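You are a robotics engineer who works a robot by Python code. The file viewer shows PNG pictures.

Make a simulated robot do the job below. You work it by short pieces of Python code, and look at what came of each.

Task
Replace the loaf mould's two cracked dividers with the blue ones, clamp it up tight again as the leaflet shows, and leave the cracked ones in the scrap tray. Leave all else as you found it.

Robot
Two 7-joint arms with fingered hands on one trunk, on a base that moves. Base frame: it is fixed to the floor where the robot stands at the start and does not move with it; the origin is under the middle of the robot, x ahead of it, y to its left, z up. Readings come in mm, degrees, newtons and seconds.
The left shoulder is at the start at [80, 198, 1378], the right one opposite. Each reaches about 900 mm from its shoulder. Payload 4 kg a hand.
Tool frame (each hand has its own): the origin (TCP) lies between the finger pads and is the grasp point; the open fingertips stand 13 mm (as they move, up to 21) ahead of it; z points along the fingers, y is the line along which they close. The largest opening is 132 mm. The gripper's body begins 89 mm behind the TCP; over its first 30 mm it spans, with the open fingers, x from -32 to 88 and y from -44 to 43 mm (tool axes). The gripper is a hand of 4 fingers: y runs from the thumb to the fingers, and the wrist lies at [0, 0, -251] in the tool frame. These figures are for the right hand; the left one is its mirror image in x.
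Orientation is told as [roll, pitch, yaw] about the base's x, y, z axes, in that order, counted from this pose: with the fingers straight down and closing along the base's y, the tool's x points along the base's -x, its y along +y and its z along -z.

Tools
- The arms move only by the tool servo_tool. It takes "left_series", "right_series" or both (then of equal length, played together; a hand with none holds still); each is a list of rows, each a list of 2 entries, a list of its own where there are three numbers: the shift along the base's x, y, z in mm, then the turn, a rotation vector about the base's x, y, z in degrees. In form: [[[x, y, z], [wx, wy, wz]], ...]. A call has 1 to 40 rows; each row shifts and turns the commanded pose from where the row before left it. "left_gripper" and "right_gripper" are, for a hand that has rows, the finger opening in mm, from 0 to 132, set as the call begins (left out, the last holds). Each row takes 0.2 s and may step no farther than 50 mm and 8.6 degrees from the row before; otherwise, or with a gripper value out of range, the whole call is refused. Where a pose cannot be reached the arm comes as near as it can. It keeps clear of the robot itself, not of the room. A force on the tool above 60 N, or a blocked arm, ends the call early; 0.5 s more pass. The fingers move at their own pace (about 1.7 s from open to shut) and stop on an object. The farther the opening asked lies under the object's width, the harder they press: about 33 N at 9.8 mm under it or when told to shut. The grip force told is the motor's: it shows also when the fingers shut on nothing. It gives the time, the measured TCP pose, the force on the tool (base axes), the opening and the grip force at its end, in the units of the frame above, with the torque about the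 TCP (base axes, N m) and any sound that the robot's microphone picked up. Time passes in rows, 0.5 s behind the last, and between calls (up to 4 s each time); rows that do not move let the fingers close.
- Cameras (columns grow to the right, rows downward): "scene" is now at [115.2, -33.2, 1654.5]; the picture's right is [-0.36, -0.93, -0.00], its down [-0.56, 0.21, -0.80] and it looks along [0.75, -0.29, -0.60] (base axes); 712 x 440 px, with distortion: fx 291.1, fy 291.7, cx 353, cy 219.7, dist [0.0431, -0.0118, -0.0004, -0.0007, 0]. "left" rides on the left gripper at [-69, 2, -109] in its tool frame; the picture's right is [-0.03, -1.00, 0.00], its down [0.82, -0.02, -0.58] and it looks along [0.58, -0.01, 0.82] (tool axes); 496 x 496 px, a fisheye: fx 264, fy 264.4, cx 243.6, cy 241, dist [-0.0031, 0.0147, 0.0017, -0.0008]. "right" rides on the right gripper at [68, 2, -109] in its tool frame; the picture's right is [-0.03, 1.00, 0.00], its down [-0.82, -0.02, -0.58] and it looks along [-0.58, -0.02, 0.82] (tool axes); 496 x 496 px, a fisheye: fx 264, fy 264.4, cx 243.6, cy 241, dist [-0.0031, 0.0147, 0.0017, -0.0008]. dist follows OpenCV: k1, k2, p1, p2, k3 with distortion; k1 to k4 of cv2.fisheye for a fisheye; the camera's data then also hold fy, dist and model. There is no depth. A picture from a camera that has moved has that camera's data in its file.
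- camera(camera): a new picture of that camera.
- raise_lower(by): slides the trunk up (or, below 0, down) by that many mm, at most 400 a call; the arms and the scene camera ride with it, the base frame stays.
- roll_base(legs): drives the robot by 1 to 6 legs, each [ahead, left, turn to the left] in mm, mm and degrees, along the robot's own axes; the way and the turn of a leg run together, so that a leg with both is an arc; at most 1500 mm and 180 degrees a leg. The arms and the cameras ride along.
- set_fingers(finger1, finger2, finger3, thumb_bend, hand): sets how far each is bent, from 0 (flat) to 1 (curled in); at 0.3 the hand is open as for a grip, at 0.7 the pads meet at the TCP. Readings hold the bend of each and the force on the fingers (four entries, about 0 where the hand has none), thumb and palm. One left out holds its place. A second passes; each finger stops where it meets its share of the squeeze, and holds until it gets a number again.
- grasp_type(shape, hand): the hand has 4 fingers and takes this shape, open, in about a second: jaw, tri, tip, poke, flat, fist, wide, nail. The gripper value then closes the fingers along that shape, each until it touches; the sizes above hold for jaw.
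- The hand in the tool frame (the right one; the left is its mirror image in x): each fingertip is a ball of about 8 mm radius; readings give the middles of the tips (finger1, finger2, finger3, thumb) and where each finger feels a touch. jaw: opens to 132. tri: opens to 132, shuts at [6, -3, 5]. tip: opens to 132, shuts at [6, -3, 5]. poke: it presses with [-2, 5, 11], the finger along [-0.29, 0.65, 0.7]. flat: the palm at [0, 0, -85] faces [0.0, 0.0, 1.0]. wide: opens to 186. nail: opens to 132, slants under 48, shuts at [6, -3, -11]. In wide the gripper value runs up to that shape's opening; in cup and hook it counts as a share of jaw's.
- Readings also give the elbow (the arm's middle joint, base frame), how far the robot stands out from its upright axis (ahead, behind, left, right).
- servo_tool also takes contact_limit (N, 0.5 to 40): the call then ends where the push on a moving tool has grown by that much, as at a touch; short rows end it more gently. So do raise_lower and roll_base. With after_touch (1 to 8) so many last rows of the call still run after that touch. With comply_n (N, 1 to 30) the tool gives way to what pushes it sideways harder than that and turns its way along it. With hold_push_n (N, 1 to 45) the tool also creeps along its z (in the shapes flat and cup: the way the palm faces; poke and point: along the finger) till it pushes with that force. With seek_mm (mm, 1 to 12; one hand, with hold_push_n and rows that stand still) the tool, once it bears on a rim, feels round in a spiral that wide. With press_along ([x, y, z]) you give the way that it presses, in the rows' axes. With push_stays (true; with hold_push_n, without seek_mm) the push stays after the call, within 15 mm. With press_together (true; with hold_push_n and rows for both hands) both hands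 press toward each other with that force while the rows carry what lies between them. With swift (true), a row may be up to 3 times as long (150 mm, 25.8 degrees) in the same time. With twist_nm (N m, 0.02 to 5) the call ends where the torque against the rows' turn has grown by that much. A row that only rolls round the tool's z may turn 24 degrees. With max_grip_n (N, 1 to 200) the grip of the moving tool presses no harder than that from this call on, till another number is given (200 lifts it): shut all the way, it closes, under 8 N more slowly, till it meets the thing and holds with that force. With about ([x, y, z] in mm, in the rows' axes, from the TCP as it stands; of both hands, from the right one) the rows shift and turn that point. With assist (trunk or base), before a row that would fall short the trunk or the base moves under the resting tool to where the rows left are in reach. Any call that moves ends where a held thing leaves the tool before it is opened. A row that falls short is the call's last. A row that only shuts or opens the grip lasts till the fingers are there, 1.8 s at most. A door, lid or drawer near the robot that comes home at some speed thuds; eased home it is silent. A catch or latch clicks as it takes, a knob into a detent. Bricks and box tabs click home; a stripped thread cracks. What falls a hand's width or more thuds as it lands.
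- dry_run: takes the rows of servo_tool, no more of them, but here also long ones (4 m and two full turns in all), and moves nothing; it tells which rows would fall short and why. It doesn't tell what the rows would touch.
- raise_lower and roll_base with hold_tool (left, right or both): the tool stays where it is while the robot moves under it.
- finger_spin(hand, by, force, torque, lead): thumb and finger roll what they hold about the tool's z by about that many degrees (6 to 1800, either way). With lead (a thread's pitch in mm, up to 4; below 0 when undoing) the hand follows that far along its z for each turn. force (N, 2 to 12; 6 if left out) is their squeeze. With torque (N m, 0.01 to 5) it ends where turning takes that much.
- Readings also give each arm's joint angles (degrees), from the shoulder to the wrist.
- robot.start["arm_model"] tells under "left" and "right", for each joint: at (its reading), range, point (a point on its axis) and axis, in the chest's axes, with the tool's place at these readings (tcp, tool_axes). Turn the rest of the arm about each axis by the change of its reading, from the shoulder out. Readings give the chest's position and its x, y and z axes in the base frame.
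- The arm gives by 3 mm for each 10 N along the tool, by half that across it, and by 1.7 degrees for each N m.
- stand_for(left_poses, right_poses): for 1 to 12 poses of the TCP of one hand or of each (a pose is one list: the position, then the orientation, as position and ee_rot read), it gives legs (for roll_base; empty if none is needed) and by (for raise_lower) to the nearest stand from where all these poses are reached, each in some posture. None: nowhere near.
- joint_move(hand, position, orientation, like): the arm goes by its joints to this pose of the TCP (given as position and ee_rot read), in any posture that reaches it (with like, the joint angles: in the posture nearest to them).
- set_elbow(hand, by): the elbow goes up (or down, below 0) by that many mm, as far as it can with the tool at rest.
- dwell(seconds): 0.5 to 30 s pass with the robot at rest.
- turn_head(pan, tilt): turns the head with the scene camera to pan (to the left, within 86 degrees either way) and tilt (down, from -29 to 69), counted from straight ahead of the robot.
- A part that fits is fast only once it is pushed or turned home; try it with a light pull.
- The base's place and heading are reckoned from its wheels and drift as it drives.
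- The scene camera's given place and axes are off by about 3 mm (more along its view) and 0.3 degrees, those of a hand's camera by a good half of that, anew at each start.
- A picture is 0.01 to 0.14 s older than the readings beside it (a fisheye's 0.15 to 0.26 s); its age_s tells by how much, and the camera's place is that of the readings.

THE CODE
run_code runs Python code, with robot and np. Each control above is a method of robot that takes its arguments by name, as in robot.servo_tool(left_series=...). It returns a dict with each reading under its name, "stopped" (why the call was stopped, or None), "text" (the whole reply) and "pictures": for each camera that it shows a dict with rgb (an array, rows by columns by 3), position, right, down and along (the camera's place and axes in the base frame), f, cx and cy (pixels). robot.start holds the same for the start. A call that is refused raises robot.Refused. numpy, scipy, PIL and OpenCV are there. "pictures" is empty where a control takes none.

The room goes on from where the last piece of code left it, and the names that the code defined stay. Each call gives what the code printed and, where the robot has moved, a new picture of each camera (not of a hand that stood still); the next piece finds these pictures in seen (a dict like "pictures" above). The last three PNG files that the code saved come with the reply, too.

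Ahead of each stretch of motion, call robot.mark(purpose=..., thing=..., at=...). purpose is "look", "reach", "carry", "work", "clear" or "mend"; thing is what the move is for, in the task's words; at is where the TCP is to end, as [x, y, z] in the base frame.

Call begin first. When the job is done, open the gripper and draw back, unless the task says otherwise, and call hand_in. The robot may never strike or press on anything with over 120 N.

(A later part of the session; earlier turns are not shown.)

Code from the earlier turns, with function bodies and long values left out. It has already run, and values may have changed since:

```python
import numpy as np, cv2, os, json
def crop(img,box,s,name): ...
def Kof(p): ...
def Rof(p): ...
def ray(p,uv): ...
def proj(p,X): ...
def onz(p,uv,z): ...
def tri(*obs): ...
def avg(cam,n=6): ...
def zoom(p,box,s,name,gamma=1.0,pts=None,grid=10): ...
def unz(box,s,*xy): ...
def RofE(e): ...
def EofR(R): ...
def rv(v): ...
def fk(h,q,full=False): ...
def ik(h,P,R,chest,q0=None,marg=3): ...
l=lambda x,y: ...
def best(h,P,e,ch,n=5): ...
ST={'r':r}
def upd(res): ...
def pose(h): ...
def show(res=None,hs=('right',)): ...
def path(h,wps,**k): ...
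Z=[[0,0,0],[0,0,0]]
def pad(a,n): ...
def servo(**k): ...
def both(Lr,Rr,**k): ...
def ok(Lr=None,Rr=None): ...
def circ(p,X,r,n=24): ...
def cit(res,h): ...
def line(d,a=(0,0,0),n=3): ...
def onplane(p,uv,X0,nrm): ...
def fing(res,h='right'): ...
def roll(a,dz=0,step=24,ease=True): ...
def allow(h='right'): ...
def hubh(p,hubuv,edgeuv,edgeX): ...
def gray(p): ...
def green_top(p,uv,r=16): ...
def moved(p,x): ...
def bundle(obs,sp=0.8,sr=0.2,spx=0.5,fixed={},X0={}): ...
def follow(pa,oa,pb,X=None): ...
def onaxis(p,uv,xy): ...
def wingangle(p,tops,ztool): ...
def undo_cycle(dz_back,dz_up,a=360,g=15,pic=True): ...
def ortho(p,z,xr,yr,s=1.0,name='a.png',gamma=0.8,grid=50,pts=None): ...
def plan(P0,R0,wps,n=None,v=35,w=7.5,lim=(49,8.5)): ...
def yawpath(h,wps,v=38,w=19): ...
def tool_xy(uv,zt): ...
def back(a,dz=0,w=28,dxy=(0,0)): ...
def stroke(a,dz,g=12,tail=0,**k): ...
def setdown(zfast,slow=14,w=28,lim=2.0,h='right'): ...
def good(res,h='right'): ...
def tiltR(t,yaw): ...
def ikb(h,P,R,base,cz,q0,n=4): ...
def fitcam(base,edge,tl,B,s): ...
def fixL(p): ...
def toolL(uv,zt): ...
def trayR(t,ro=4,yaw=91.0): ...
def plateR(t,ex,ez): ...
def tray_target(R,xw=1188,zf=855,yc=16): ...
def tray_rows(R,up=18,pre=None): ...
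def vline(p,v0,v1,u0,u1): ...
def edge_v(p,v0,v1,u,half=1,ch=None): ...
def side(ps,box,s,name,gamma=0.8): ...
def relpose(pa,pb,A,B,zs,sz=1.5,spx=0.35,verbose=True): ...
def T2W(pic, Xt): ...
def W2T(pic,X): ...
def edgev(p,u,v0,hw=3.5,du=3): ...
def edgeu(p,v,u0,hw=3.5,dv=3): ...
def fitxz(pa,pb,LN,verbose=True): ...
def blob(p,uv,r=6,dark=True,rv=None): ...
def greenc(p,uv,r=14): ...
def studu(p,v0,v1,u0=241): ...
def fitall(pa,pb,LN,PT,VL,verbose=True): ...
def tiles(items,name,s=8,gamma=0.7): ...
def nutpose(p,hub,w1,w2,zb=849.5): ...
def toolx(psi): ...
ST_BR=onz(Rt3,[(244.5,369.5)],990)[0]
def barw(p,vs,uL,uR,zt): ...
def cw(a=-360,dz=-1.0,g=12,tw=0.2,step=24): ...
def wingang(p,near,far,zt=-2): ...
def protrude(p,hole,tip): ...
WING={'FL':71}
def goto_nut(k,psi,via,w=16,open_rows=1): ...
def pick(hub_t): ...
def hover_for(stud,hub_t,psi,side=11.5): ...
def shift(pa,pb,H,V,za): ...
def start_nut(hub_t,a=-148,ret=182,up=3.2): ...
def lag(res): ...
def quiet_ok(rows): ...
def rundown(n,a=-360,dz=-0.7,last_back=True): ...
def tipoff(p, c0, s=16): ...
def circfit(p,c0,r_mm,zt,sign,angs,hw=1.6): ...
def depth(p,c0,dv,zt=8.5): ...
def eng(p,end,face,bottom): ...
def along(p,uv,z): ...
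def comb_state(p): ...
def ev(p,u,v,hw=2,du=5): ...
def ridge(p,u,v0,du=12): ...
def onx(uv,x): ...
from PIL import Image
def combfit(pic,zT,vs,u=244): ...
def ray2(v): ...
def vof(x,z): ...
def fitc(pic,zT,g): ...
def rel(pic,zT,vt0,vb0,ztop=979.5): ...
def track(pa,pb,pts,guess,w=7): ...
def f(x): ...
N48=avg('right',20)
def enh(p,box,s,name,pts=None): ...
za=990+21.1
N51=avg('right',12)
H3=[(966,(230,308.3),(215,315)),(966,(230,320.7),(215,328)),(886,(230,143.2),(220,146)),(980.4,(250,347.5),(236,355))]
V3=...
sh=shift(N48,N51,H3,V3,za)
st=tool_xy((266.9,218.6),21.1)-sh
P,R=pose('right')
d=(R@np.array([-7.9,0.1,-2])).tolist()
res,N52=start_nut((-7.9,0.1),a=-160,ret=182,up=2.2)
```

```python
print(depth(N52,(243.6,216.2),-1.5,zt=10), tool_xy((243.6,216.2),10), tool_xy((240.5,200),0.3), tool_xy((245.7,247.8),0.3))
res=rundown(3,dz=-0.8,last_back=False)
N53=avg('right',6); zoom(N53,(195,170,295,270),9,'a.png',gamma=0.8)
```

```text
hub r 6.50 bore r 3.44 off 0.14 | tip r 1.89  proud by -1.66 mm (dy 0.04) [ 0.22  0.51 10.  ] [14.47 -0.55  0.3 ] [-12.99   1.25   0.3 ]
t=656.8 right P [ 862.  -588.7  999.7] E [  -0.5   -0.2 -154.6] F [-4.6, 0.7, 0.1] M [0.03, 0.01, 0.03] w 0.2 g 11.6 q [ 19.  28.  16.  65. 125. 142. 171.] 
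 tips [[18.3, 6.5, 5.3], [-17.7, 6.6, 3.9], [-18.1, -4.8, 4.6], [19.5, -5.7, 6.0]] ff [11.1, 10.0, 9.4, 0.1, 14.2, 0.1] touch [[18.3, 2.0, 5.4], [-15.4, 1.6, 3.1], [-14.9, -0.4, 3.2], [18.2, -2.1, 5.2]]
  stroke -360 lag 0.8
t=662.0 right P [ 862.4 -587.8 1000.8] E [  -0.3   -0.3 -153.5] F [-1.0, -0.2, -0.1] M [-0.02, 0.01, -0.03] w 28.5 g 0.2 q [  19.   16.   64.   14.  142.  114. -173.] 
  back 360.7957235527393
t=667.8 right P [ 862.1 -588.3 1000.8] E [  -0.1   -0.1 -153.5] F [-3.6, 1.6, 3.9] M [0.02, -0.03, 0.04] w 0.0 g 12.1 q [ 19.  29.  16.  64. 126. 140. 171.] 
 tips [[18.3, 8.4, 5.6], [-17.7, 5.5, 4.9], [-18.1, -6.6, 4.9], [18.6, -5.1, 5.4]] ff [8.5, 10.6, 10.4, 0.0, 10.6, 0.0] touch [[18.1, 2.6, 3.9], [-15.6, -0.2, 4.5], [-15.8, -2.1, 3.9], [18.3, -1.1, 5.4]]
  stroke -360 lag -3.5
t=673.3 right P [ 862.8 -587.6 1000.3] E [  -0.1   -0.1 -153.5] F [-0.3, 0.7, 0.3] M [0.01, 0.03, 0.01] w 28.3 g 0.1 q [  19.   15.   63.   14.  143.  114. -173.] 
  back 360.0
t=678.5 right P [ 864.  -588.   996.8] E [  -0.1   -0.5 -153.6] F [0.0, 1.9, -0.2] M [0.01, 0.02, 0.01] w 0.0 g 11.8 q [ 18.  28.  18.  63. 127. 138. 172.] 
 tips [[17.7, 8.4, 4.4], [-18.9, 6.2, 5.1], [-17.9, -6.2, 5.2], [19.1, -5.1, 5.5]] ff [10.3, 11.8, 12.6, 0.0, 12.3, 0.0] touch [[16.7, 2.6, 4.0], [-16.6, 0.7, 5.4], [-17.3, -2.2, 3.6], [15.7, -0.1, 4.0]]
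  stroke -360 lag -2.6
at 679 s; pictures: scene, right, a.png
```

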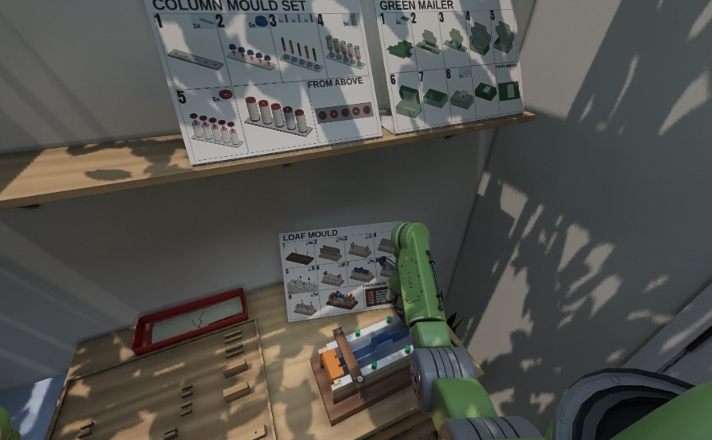

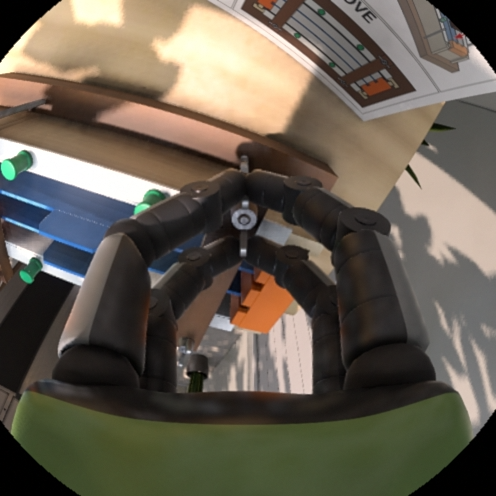

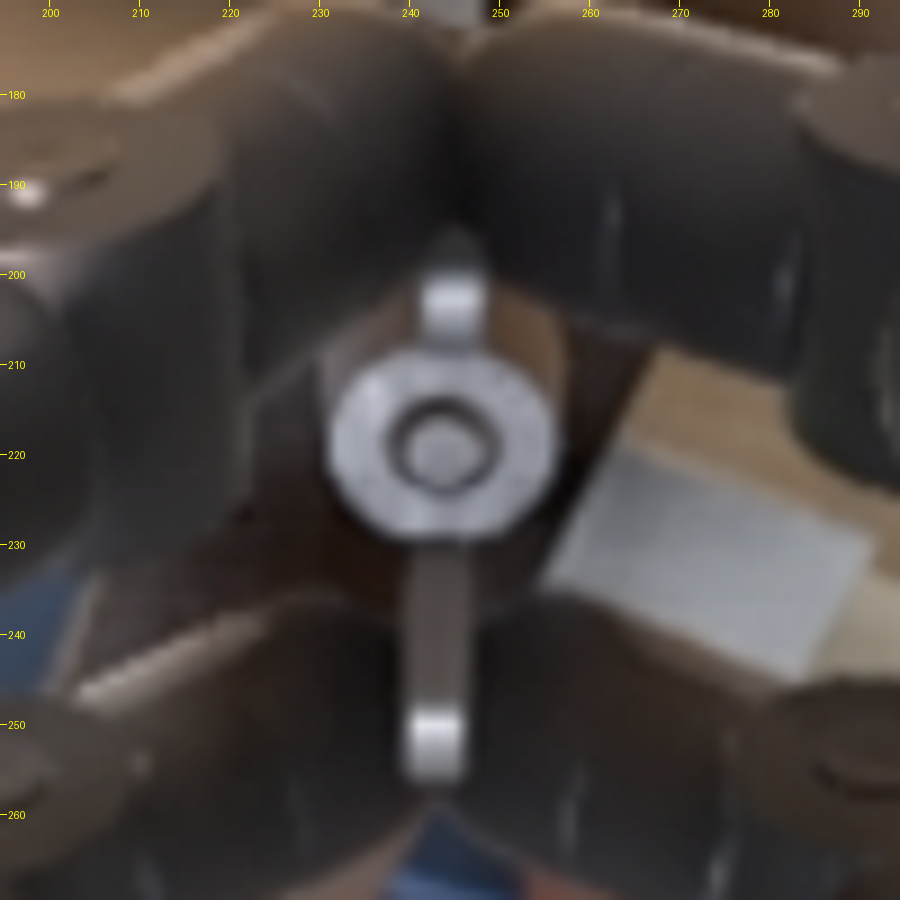

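```python
print(depth(N53,(243.6,219),0.7,zt=7.6), tool_xy((243.6,219),7.6))
res=back(360,dz=1.8)
N54=avg('right',6); zoom(N54,(195,170,295,270),9,'a.png',gamma=0.8)
```

```text
hub r 6.39 bore r 3.35 off -0.00 | tip r 2.04  proud by 0.64 mm (dy 0.08) [-0.05  0.5   7.6 ]
t=688.0 right P [ 863.4 -588.4 1000.1] E [   0.1   -0.1 -153.4] F [-0.8, 0.3, 0.1] M [-0.02, -0.01, 0.0] w 27.9 g 0.0 q [  18.   15.   62.   16.  142.  114. -173.]
at 688 s; pictures: scene, right, a.png
```

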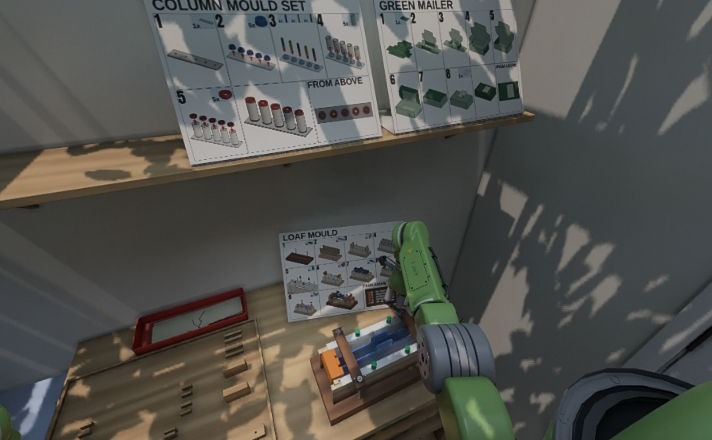

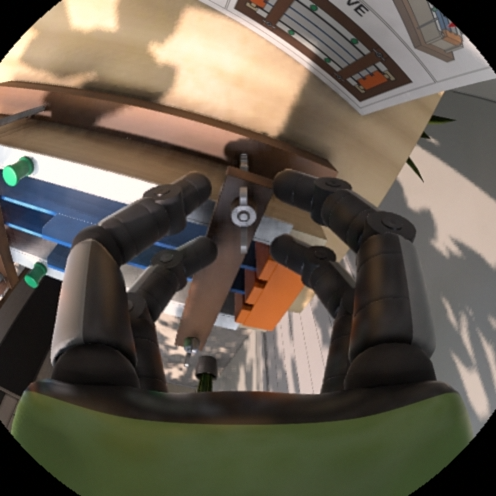

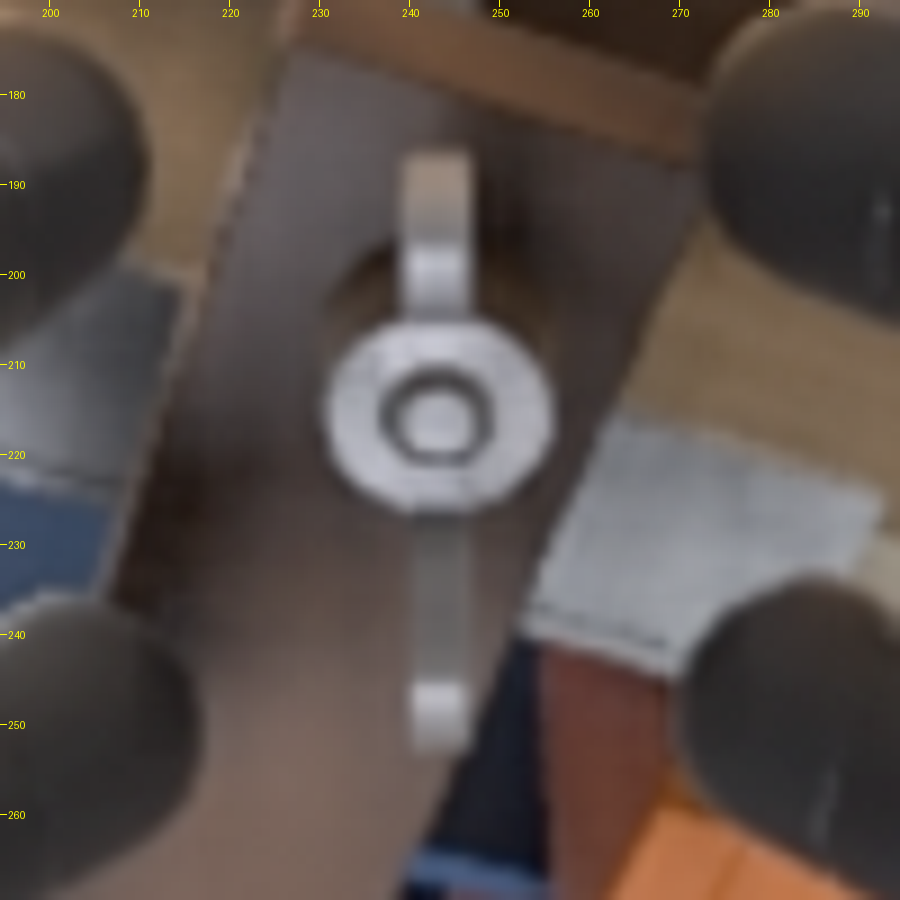

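```python
rows=[[[0,0,-0.5],[0,0,0]]]*2+[Z]*2+roll(-168,dz=-0.4)+roll(-120,dz=-0.25,step=6)
if ok(Rr=rows):
    robot.mark(purpose='work',thing='far right wing nut (tighten)',at=[863.5,-588.2,998.3])
    res=servo(right_series=rows,right_gripper=0,max_grip_n=15,twist_nm=0.17); show(); fing(res); print(lag(res))
    N55=avg('right',8); zoom(N55,(195,170,295,270),9,'a.png',gamma=0.8)
```

```text
t=695.5 right P [ 863.5 -589.9  996.7] E [ -0.4   0.1 -81.3] F [0.1, -3.3, 0.1] M [0.07, 0.02, 0.12] w 0.0 g 15.3 q [ 19.  24.  26.  56. 129. 135. 102.] 
 tips [[17.8, 7.7, 5.2], [-18.4, 4.1, 5.3], [-18.5, -3.8, 4.5], [19.7, -4.4, 5.1]] ff [13.3, 18.1, 12.5, 0.1, 16.9, 0.0] touch [[18.2, 2.7, 5.4], [-14.9, 2.2, 3.7], [-14.5, -1.1, 4.0], [19.1, -1.5, 4.8]]
-2.3859440303888126
at 695 s; pictures: scene, right, a.png
```

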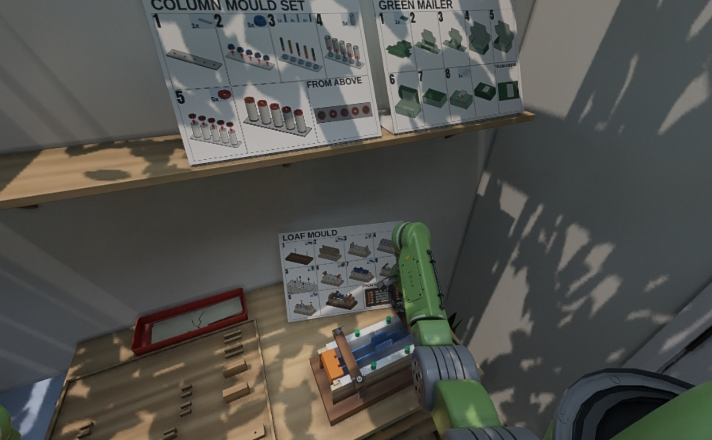

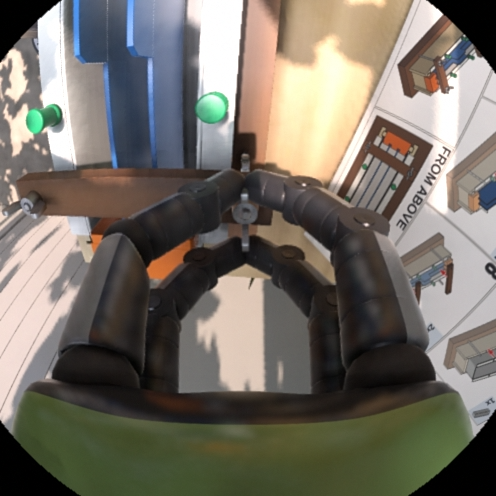

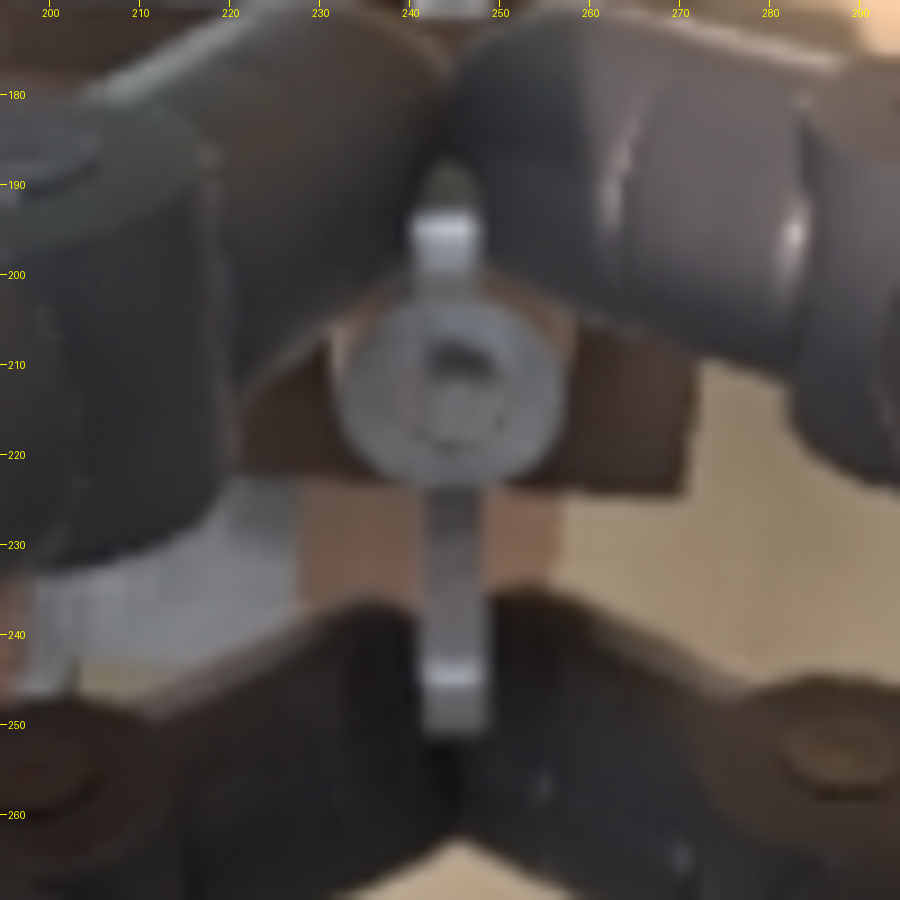

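```python
print(depth(N55,(244.7,213.1),1.3,zt=8), WING['FR'])
P,R=pose('right'); y0=ST['r']['right_ee_rot'][2]; dy=182-y0
tg=np.array([727.2,-595.8,999.0])
rows=yawpath('right',[(P+[0,0,22],0),(P+[-25,-1.5,32],dy*0.25),(np.array([750,-594.5,1031]),dy*0.8),(tg+[0,0,22],dy),(tg,dy)],v=22,w=22)
rows=[Z,Z]+rows
print(np.round([r[0]+r[1] for r in rows],1))
if ok(Rr=rows):
    robot.mark(purpose='reach',thing='near right wing nut',at=tg.tolist())
    res=servo(right_series=rows+[Z],right_gripper=28,swift=True); show(); print(allow())
    N56=avg('right',8); zoom(N56,(195,170,295,270),9,'a.png',gamma=0.8)
```

```text
hub r 6.44 bore r 3.50 off -0.27 | tip r 1.93  proud by 1.97 mm (dy 0.71) 182
[[  0.    0.    0.    0.    0.    0. ]
 [  0.    0.    0.    0.    0.    0. ]
 [  0.    0.    9.4   0.    0.    0. ]
 [ -0.   -0.   12.8   0.    0.    0. ]
 [ -3.3  -0.2   4.7   0.    0.    9.6]
 [ -7.8  -0.5   3.1   0.    0.   21.6]
 [ -9.5  -0.6   1.7   0.    0.   24.5]
 [ -9.   -0.4   0.7   0.    0.   19.8]
 [-10.4  -0.4   0.5   0.    0.   18.7]
 [-11.7  -0.4   0.4   0.    0.   18.7]
 [-12.4  -0.4   0.4   0.    0.   18.7]
 [-12.7  -0.4   0.3   0.    0.   18.7]
 [-12.5  -0.4   0.2   0.    0.   18.7]
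 [-11.7  -0.4   0.1   0.    0.   18.7]
 [-10.5  -0.4   0.1   0.    0.   18.7]
 [-10.1  -0.5  -0.9   0.    0.   21.7]
 [-10.   -0.6  -3.4   0.    0.   23.5]
 [ -4.7  -0.3  -5.6   0.    0.   11.4]
 [ -0.   -0.  -12.8   0.    0.    0. ]
 [  0.    0.   -9.4   0.    0.    0. ]]
t=701.0 right P [ 726.7 -594.2  999.8] E [  -0.1   -0.1 -177.9] F [0.2, 0.0, 0.1] M [0.0, -0.03, 0.0] w 28.9 g 0.1 q [  26.  -25.   86.   41.  135.  127. -163.] 
[360.0, -10.0]
at 701 s; pictures: scene, right, a.png
```

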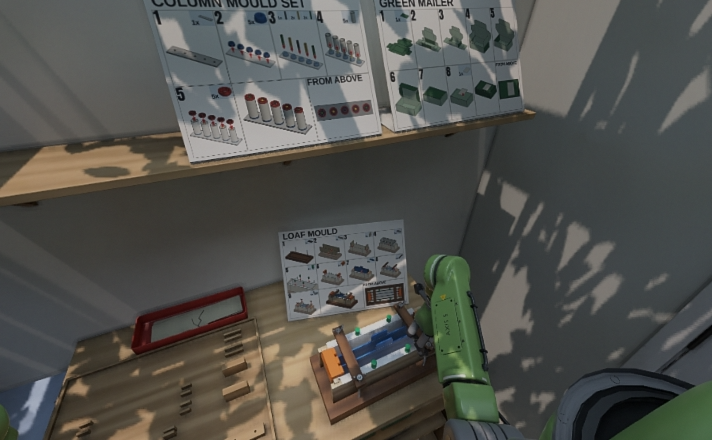

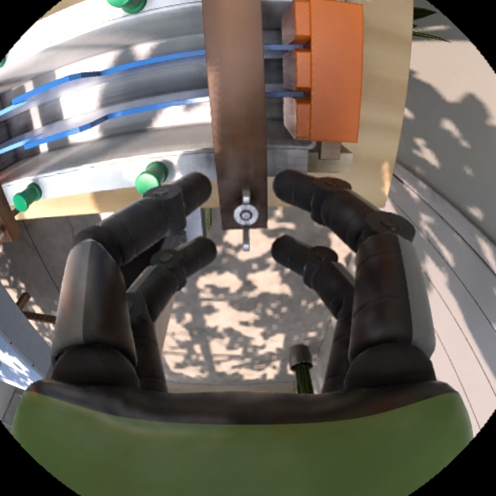

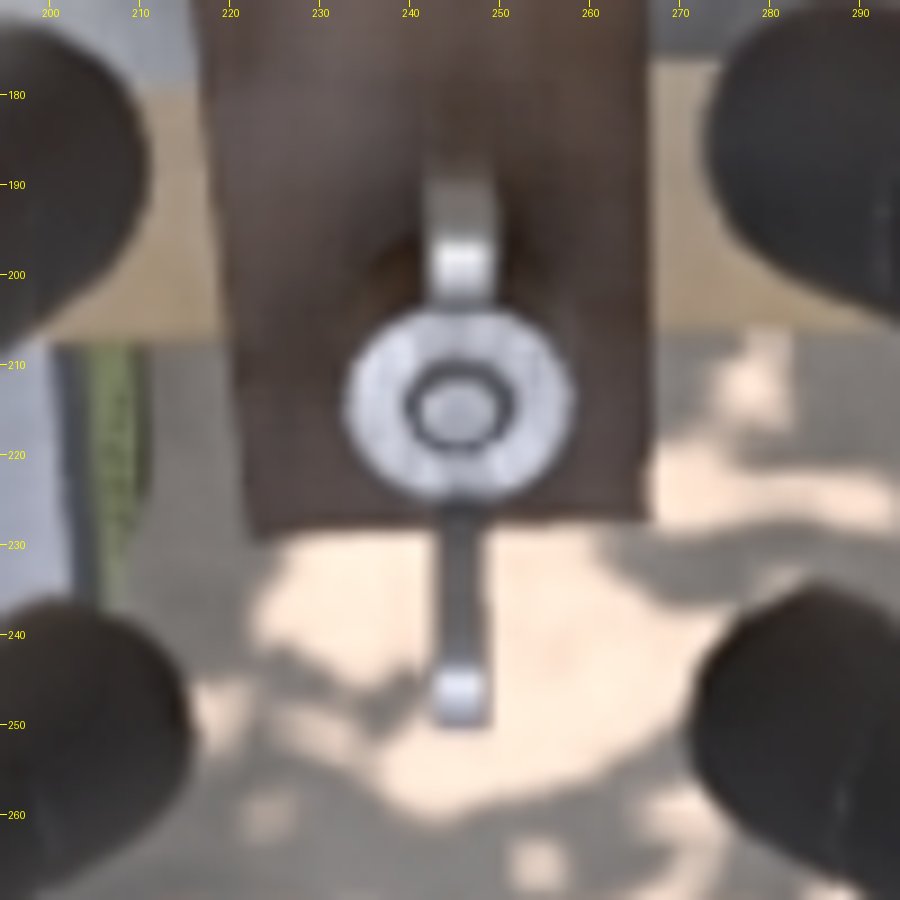

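```python
print(depth(N56,(245.5,214.4),0.7,zt=10.2)); h=tool_xy((245.5,214.4),10.2); print(h)
P,R=pose('right'); d=R@np.array([h[0],h[1]-0.5,0.7])
rows=[[(d/2).tolist(),[0,0,0]]]*2+[Z]*2+roll(-144,dz=-0.3)+roll(-120,dz=-0.25,step=6)
if ok(Rr=rows):
    robot.mark(purpose='work',thing='near right wing nut (tighten)',at=(P+d+[0,0,-0.55]).tolist())
    res=servo(right_series=rows,right_gripper=0,max_grip_n=15,twist_nm=0.17); show(); fing(res); print(lag(res))
    N57=avg('right',8); zoom(N57,(195,170,295,270),9,'a.png',gamma=0.8)
```

```text
hub r 6.36 bore r 3.26 off -0.07 | tip r 2.06  proud by 0.79 mm (dy -0.04)
[ 1.16  1.52 10.2 ]
t=708.8 right P [ 727.9 -595.7  995.7] E [ -0.3   0.  -81.9] F [1.7, -2.7, 0.1] M [-0.05, 0.01, 0.14] w 0.0 g 14.8 q [ 26.  -5.  39.  82. 111. 158.  77.] 
 tips [[18.0, 5.2, 4.0], [-18.0, 7.3, 5.4], [-18.4, -6.3, 5.1], [17.8, -8.4, 5.7]] ff [10.9, 18.4, 12.9, 0.0, 15.4, 0.0] touch [[15.9, -0.3, 4.3], [-15.8, 2.1, 5.0], [-15.8, -1.1, 4.6], [15.9, -2.3, 3.7]]
3.3384705437643527
at 709 s; pictures: scene, right, a.png
```

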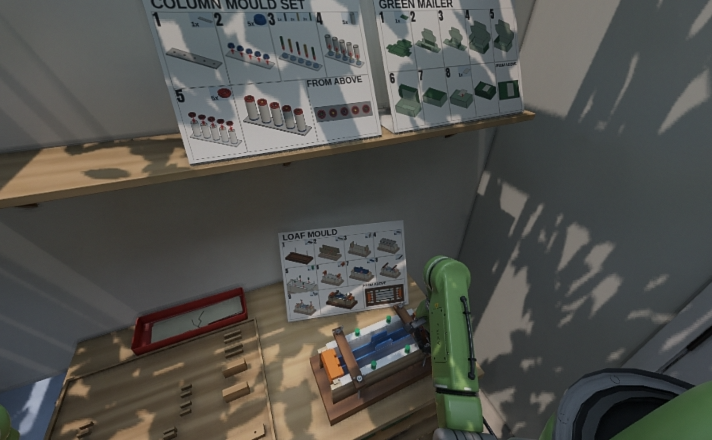

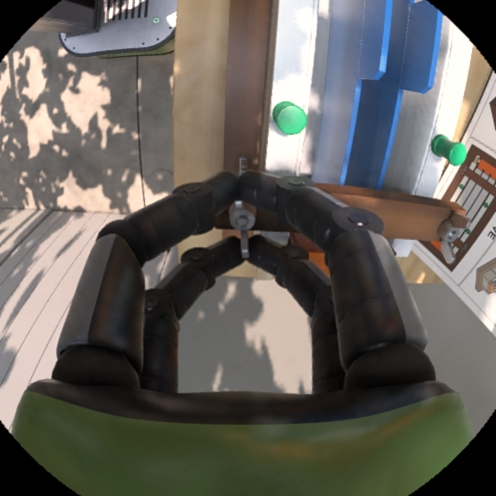

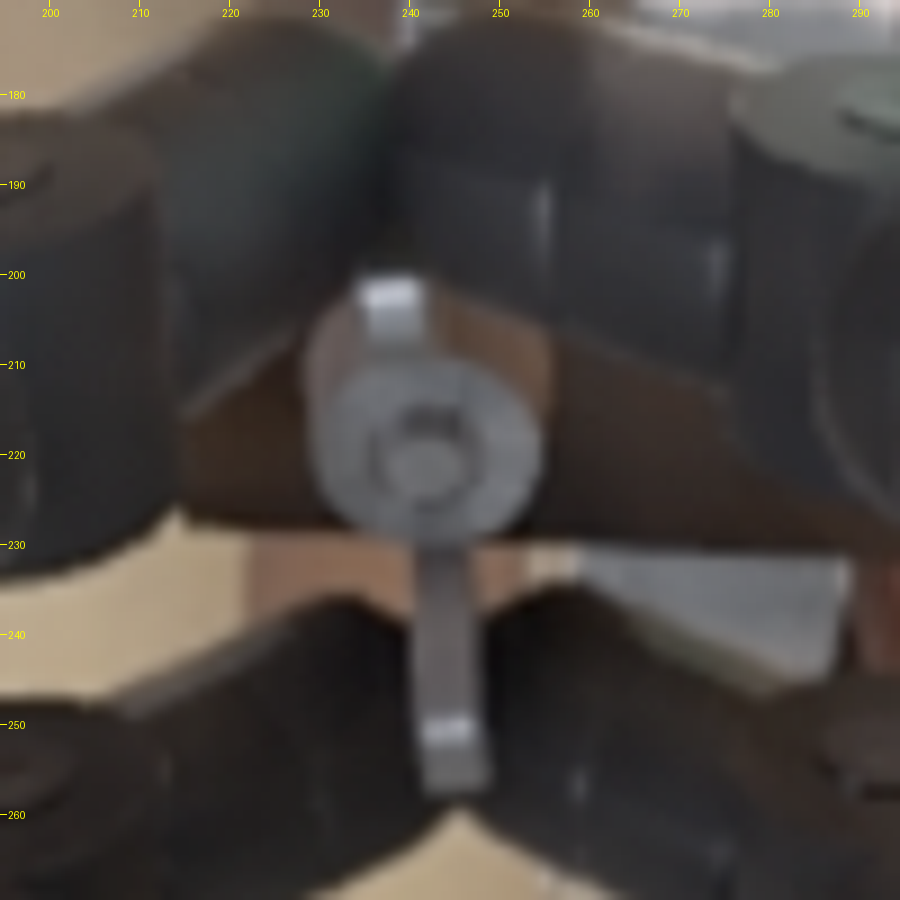

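```python
P,R=pose('right')
tg=np.array([640,-600,1150.])
r1=[Z,Z,[[0,0,8],[0,0,0]],[[0,0,18],[0,0,0]],[[0,0,24],[0,0,0]]]
robot.mark(purpose='clear',thing='loaf mould',at=tg.tolist())
d=tg-(P+[0,0,50])
r2=line(d,(0,0,0),5)
if ok(Rr=r1+r2):
    res=servo(right_series=r1,right_gripper=30); show()
    N58=avg('right',8)
    res=servo(right_series=r2+[Z]*2,left_series=[Z]*7,right_gripper=90,left_gripper=90); show(hs=('left','right'))
    N59=avg('right',8); S59=avg('scene',10)
    zoom(N58,(100,0,496,300),3,'a.png',grid=0); zoom(N59,(100,0,496,300),3,'b.png',grid=0); zoom(S59,(270,270,490,440),6,'c.png',gamma=0.75,grid=0)
```

```text
right hand would fall short: row 8, 9, 10 (row 8: joint 3, 6 at its end (1 is at the shoulder); short by 12.0 mm and 0.0 degrees; no clear posture reaches the last pose from here; it does with the base 0.0 mm ahead and 200.0 to the left; it does with the tool turned by [4.0, -30.0, 0.0] degrees about the base axes; with assist the robot looks for a place from which the rows are in reach)
right fingertips at the last pose, as now bent (base frame): [[642.0, -581.0, 1149.0], [649.0, -616.0, 1148.0], [636.0, -618.0, 1148.0], [630.0, -583.0, 1148.0]]
at 709 s; pictures: scene
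```

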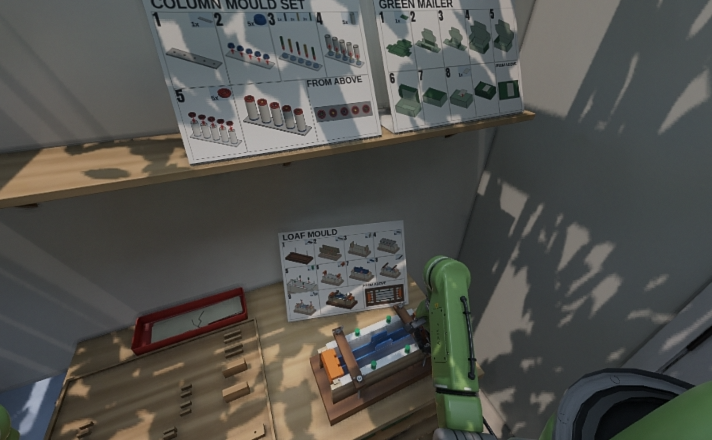

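```python
P,R=pose('right')
for tg,pit in (([650,-620,1120.],-25),([660,-620,1110.],-25),([670,-620,1100.],-25)):
    tg=np.array(tg); d=tg-(P+[0,0,42]); r1=[Z,Z,[[0,0,8],[0,0,0]],[[0,0,16],[0,0,0]],[[0,0,18],[0,0,0]]]
    r2=line(d,(0,pit,0),5)
    if ok(Rr=r1+r2): break
else: r1=None
print(tg)
if r1:
    robot.mark(purpose='clear',thing='loaf mould',at=tg.tolist())
    res=servo(right_series=r1,right_gripper=30); show()
    N58=avg('right',8)
    res=servo(right_series=r2+[Z]*2,left_series=[Z]*7,right_gripper=90,left_gripper=90); show(hs=('left','right'))
    N59=avg('right',8); S59=avg('scene',10)
    zoom(N58,(100,0,496,300),3,'a.png',grid=0); zoom(N59,(0,0,496,400),2.5,'b.png',grid=0); zoom(S59,(270,270,490,440),6,'c.png',gamma=0.75,grid=0)
```

```text
[ 650. -620. 1120.]
t=711.5 right P [ 727.4 -595.6 1039.2] E [ -0.5   0.  -82.1] F [-0.6, 0.7, -0.1] M [0.02, 0.01, 0.0] w 30.6 g 0.0 q [ 26. -12.  59.  70. 104. 165.  71.] 
t=714.1 left P [ 674.7  114.6 1064.2] E [ -0.2   0.  111.8] F [-0.3, 0.8, 0.4] M [0.01, 0.01, 0.02] w 89.0 g 0.1 q [ 25. -39.  87.  67. 114. 155. -69.] 
t=714.1 right P [ 650.1 -619.9 1122.6] E [ 24.5  -3.4 -82.9] F [-0.8, 0.2, 1.1] M [0.0, -0.02, 0.0] w 88.6 g 0.1 q [ 48. -29.  57. 108. 126. 165.  62.]
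at 714 s; pictures: scene, right, left, a.png, b.png, c.png
```

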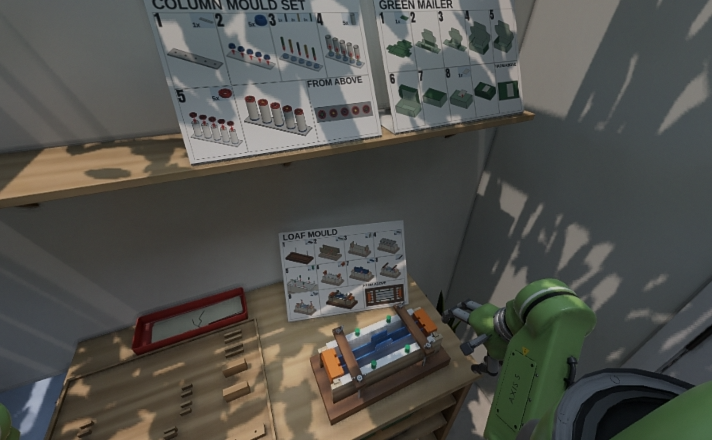

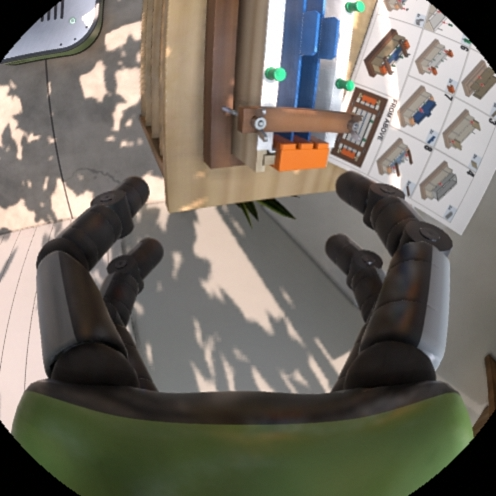

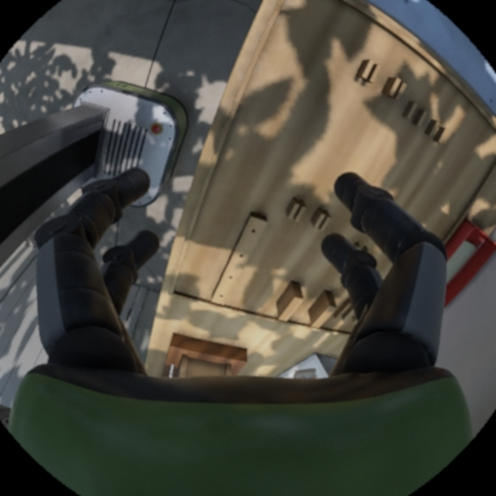

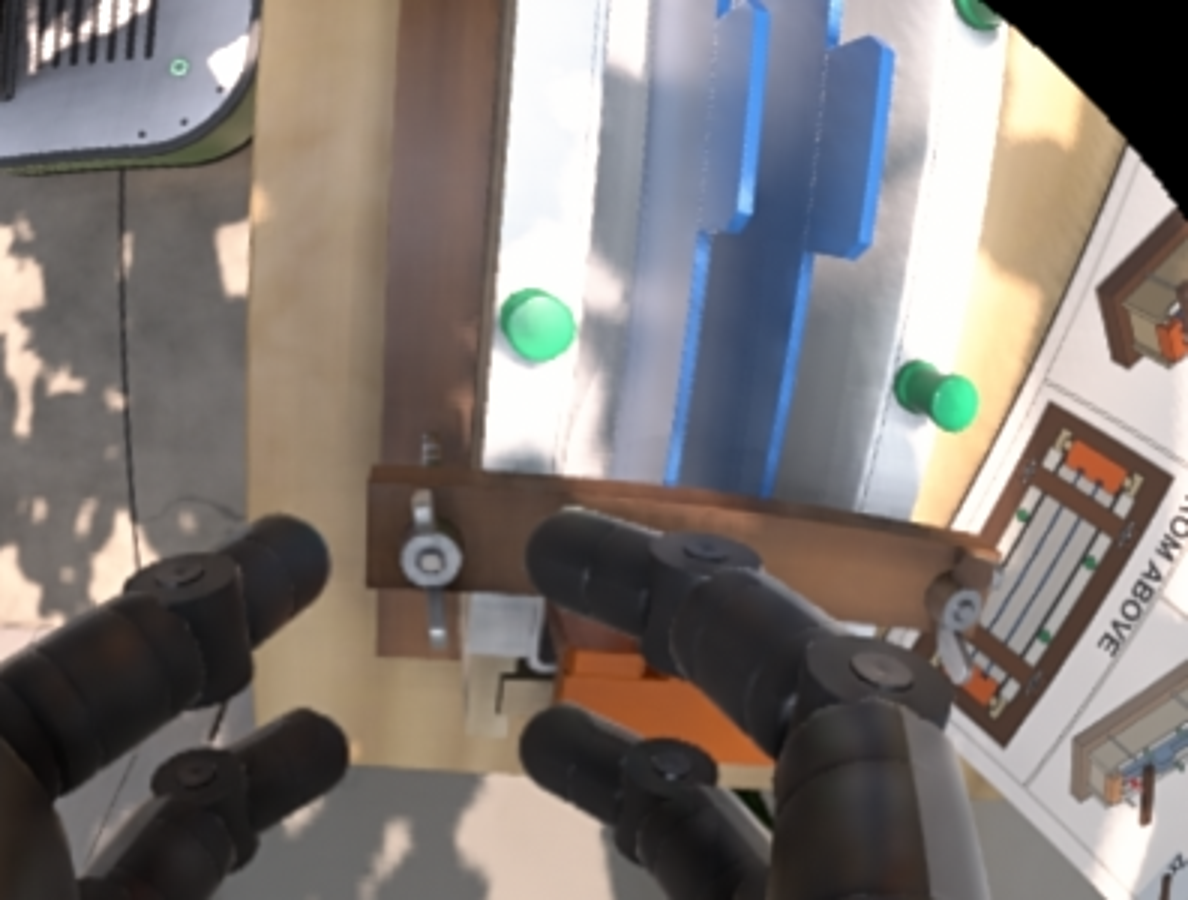

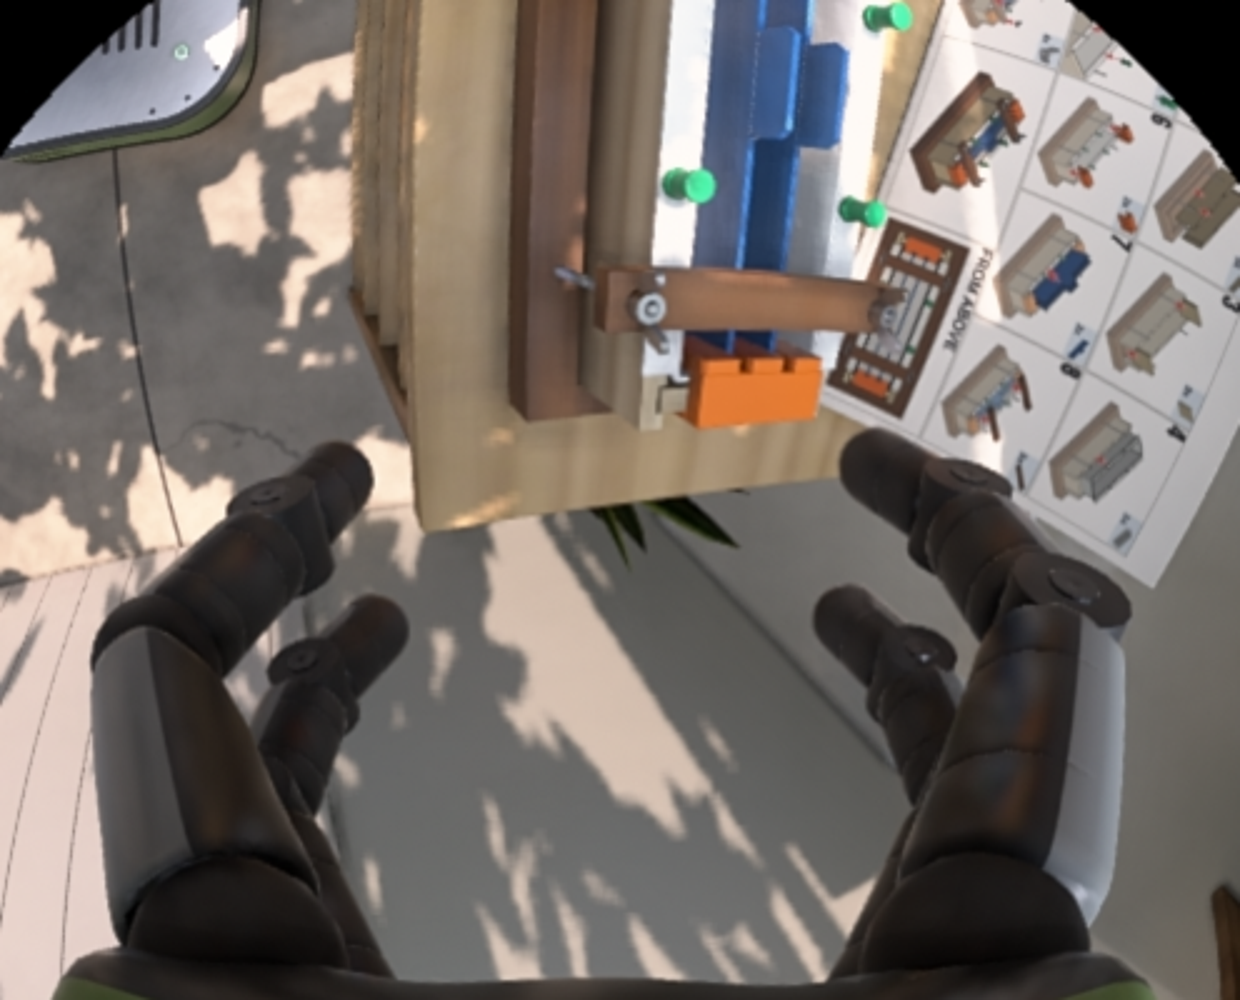

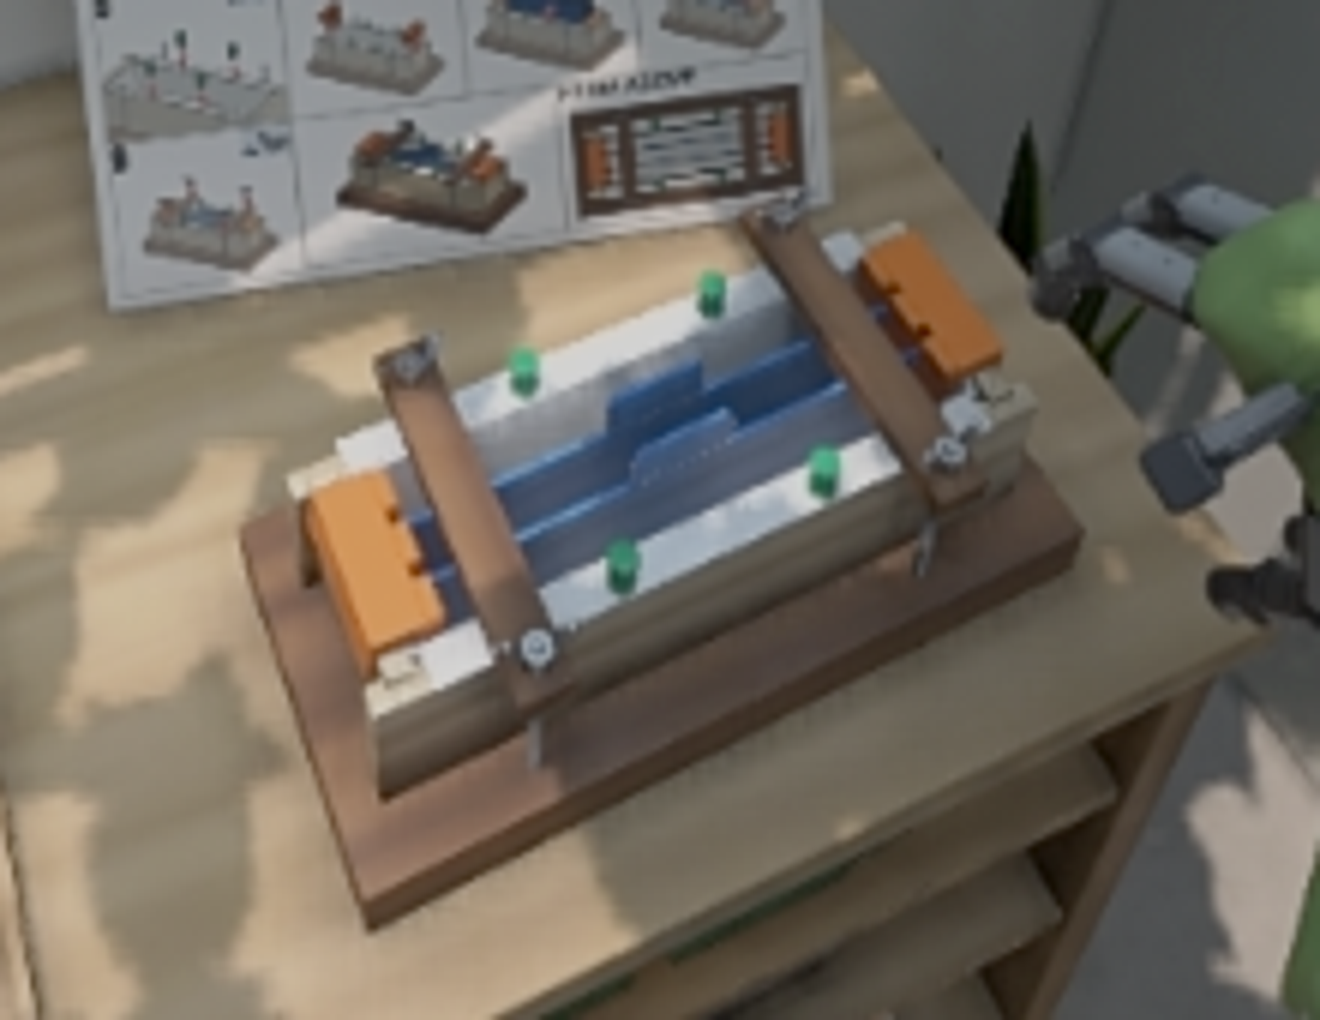

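```python
S0=robot.start['pictures']['scene']
Image.fromarray(S0['rgb']).resize((1424,880),Image.LANCZOS).save('a.png')
zoom(S59,(120,270,270,370),8,'b.png',gamma=0.7,grid=0)
zoom(N56,(190,0,400,190),5.5,'c.png',gamma=0.85,grid=0)
print(depth(N57,(241.8,219.6),1.4,zt=7))
```

```text
hub r 6.46 bore r 3.52 off -0.38 | tip r 2.02  proud by 1.63 mm (dy -0.15)
at 714 s; pictures: a.png, b.png, c.png
```

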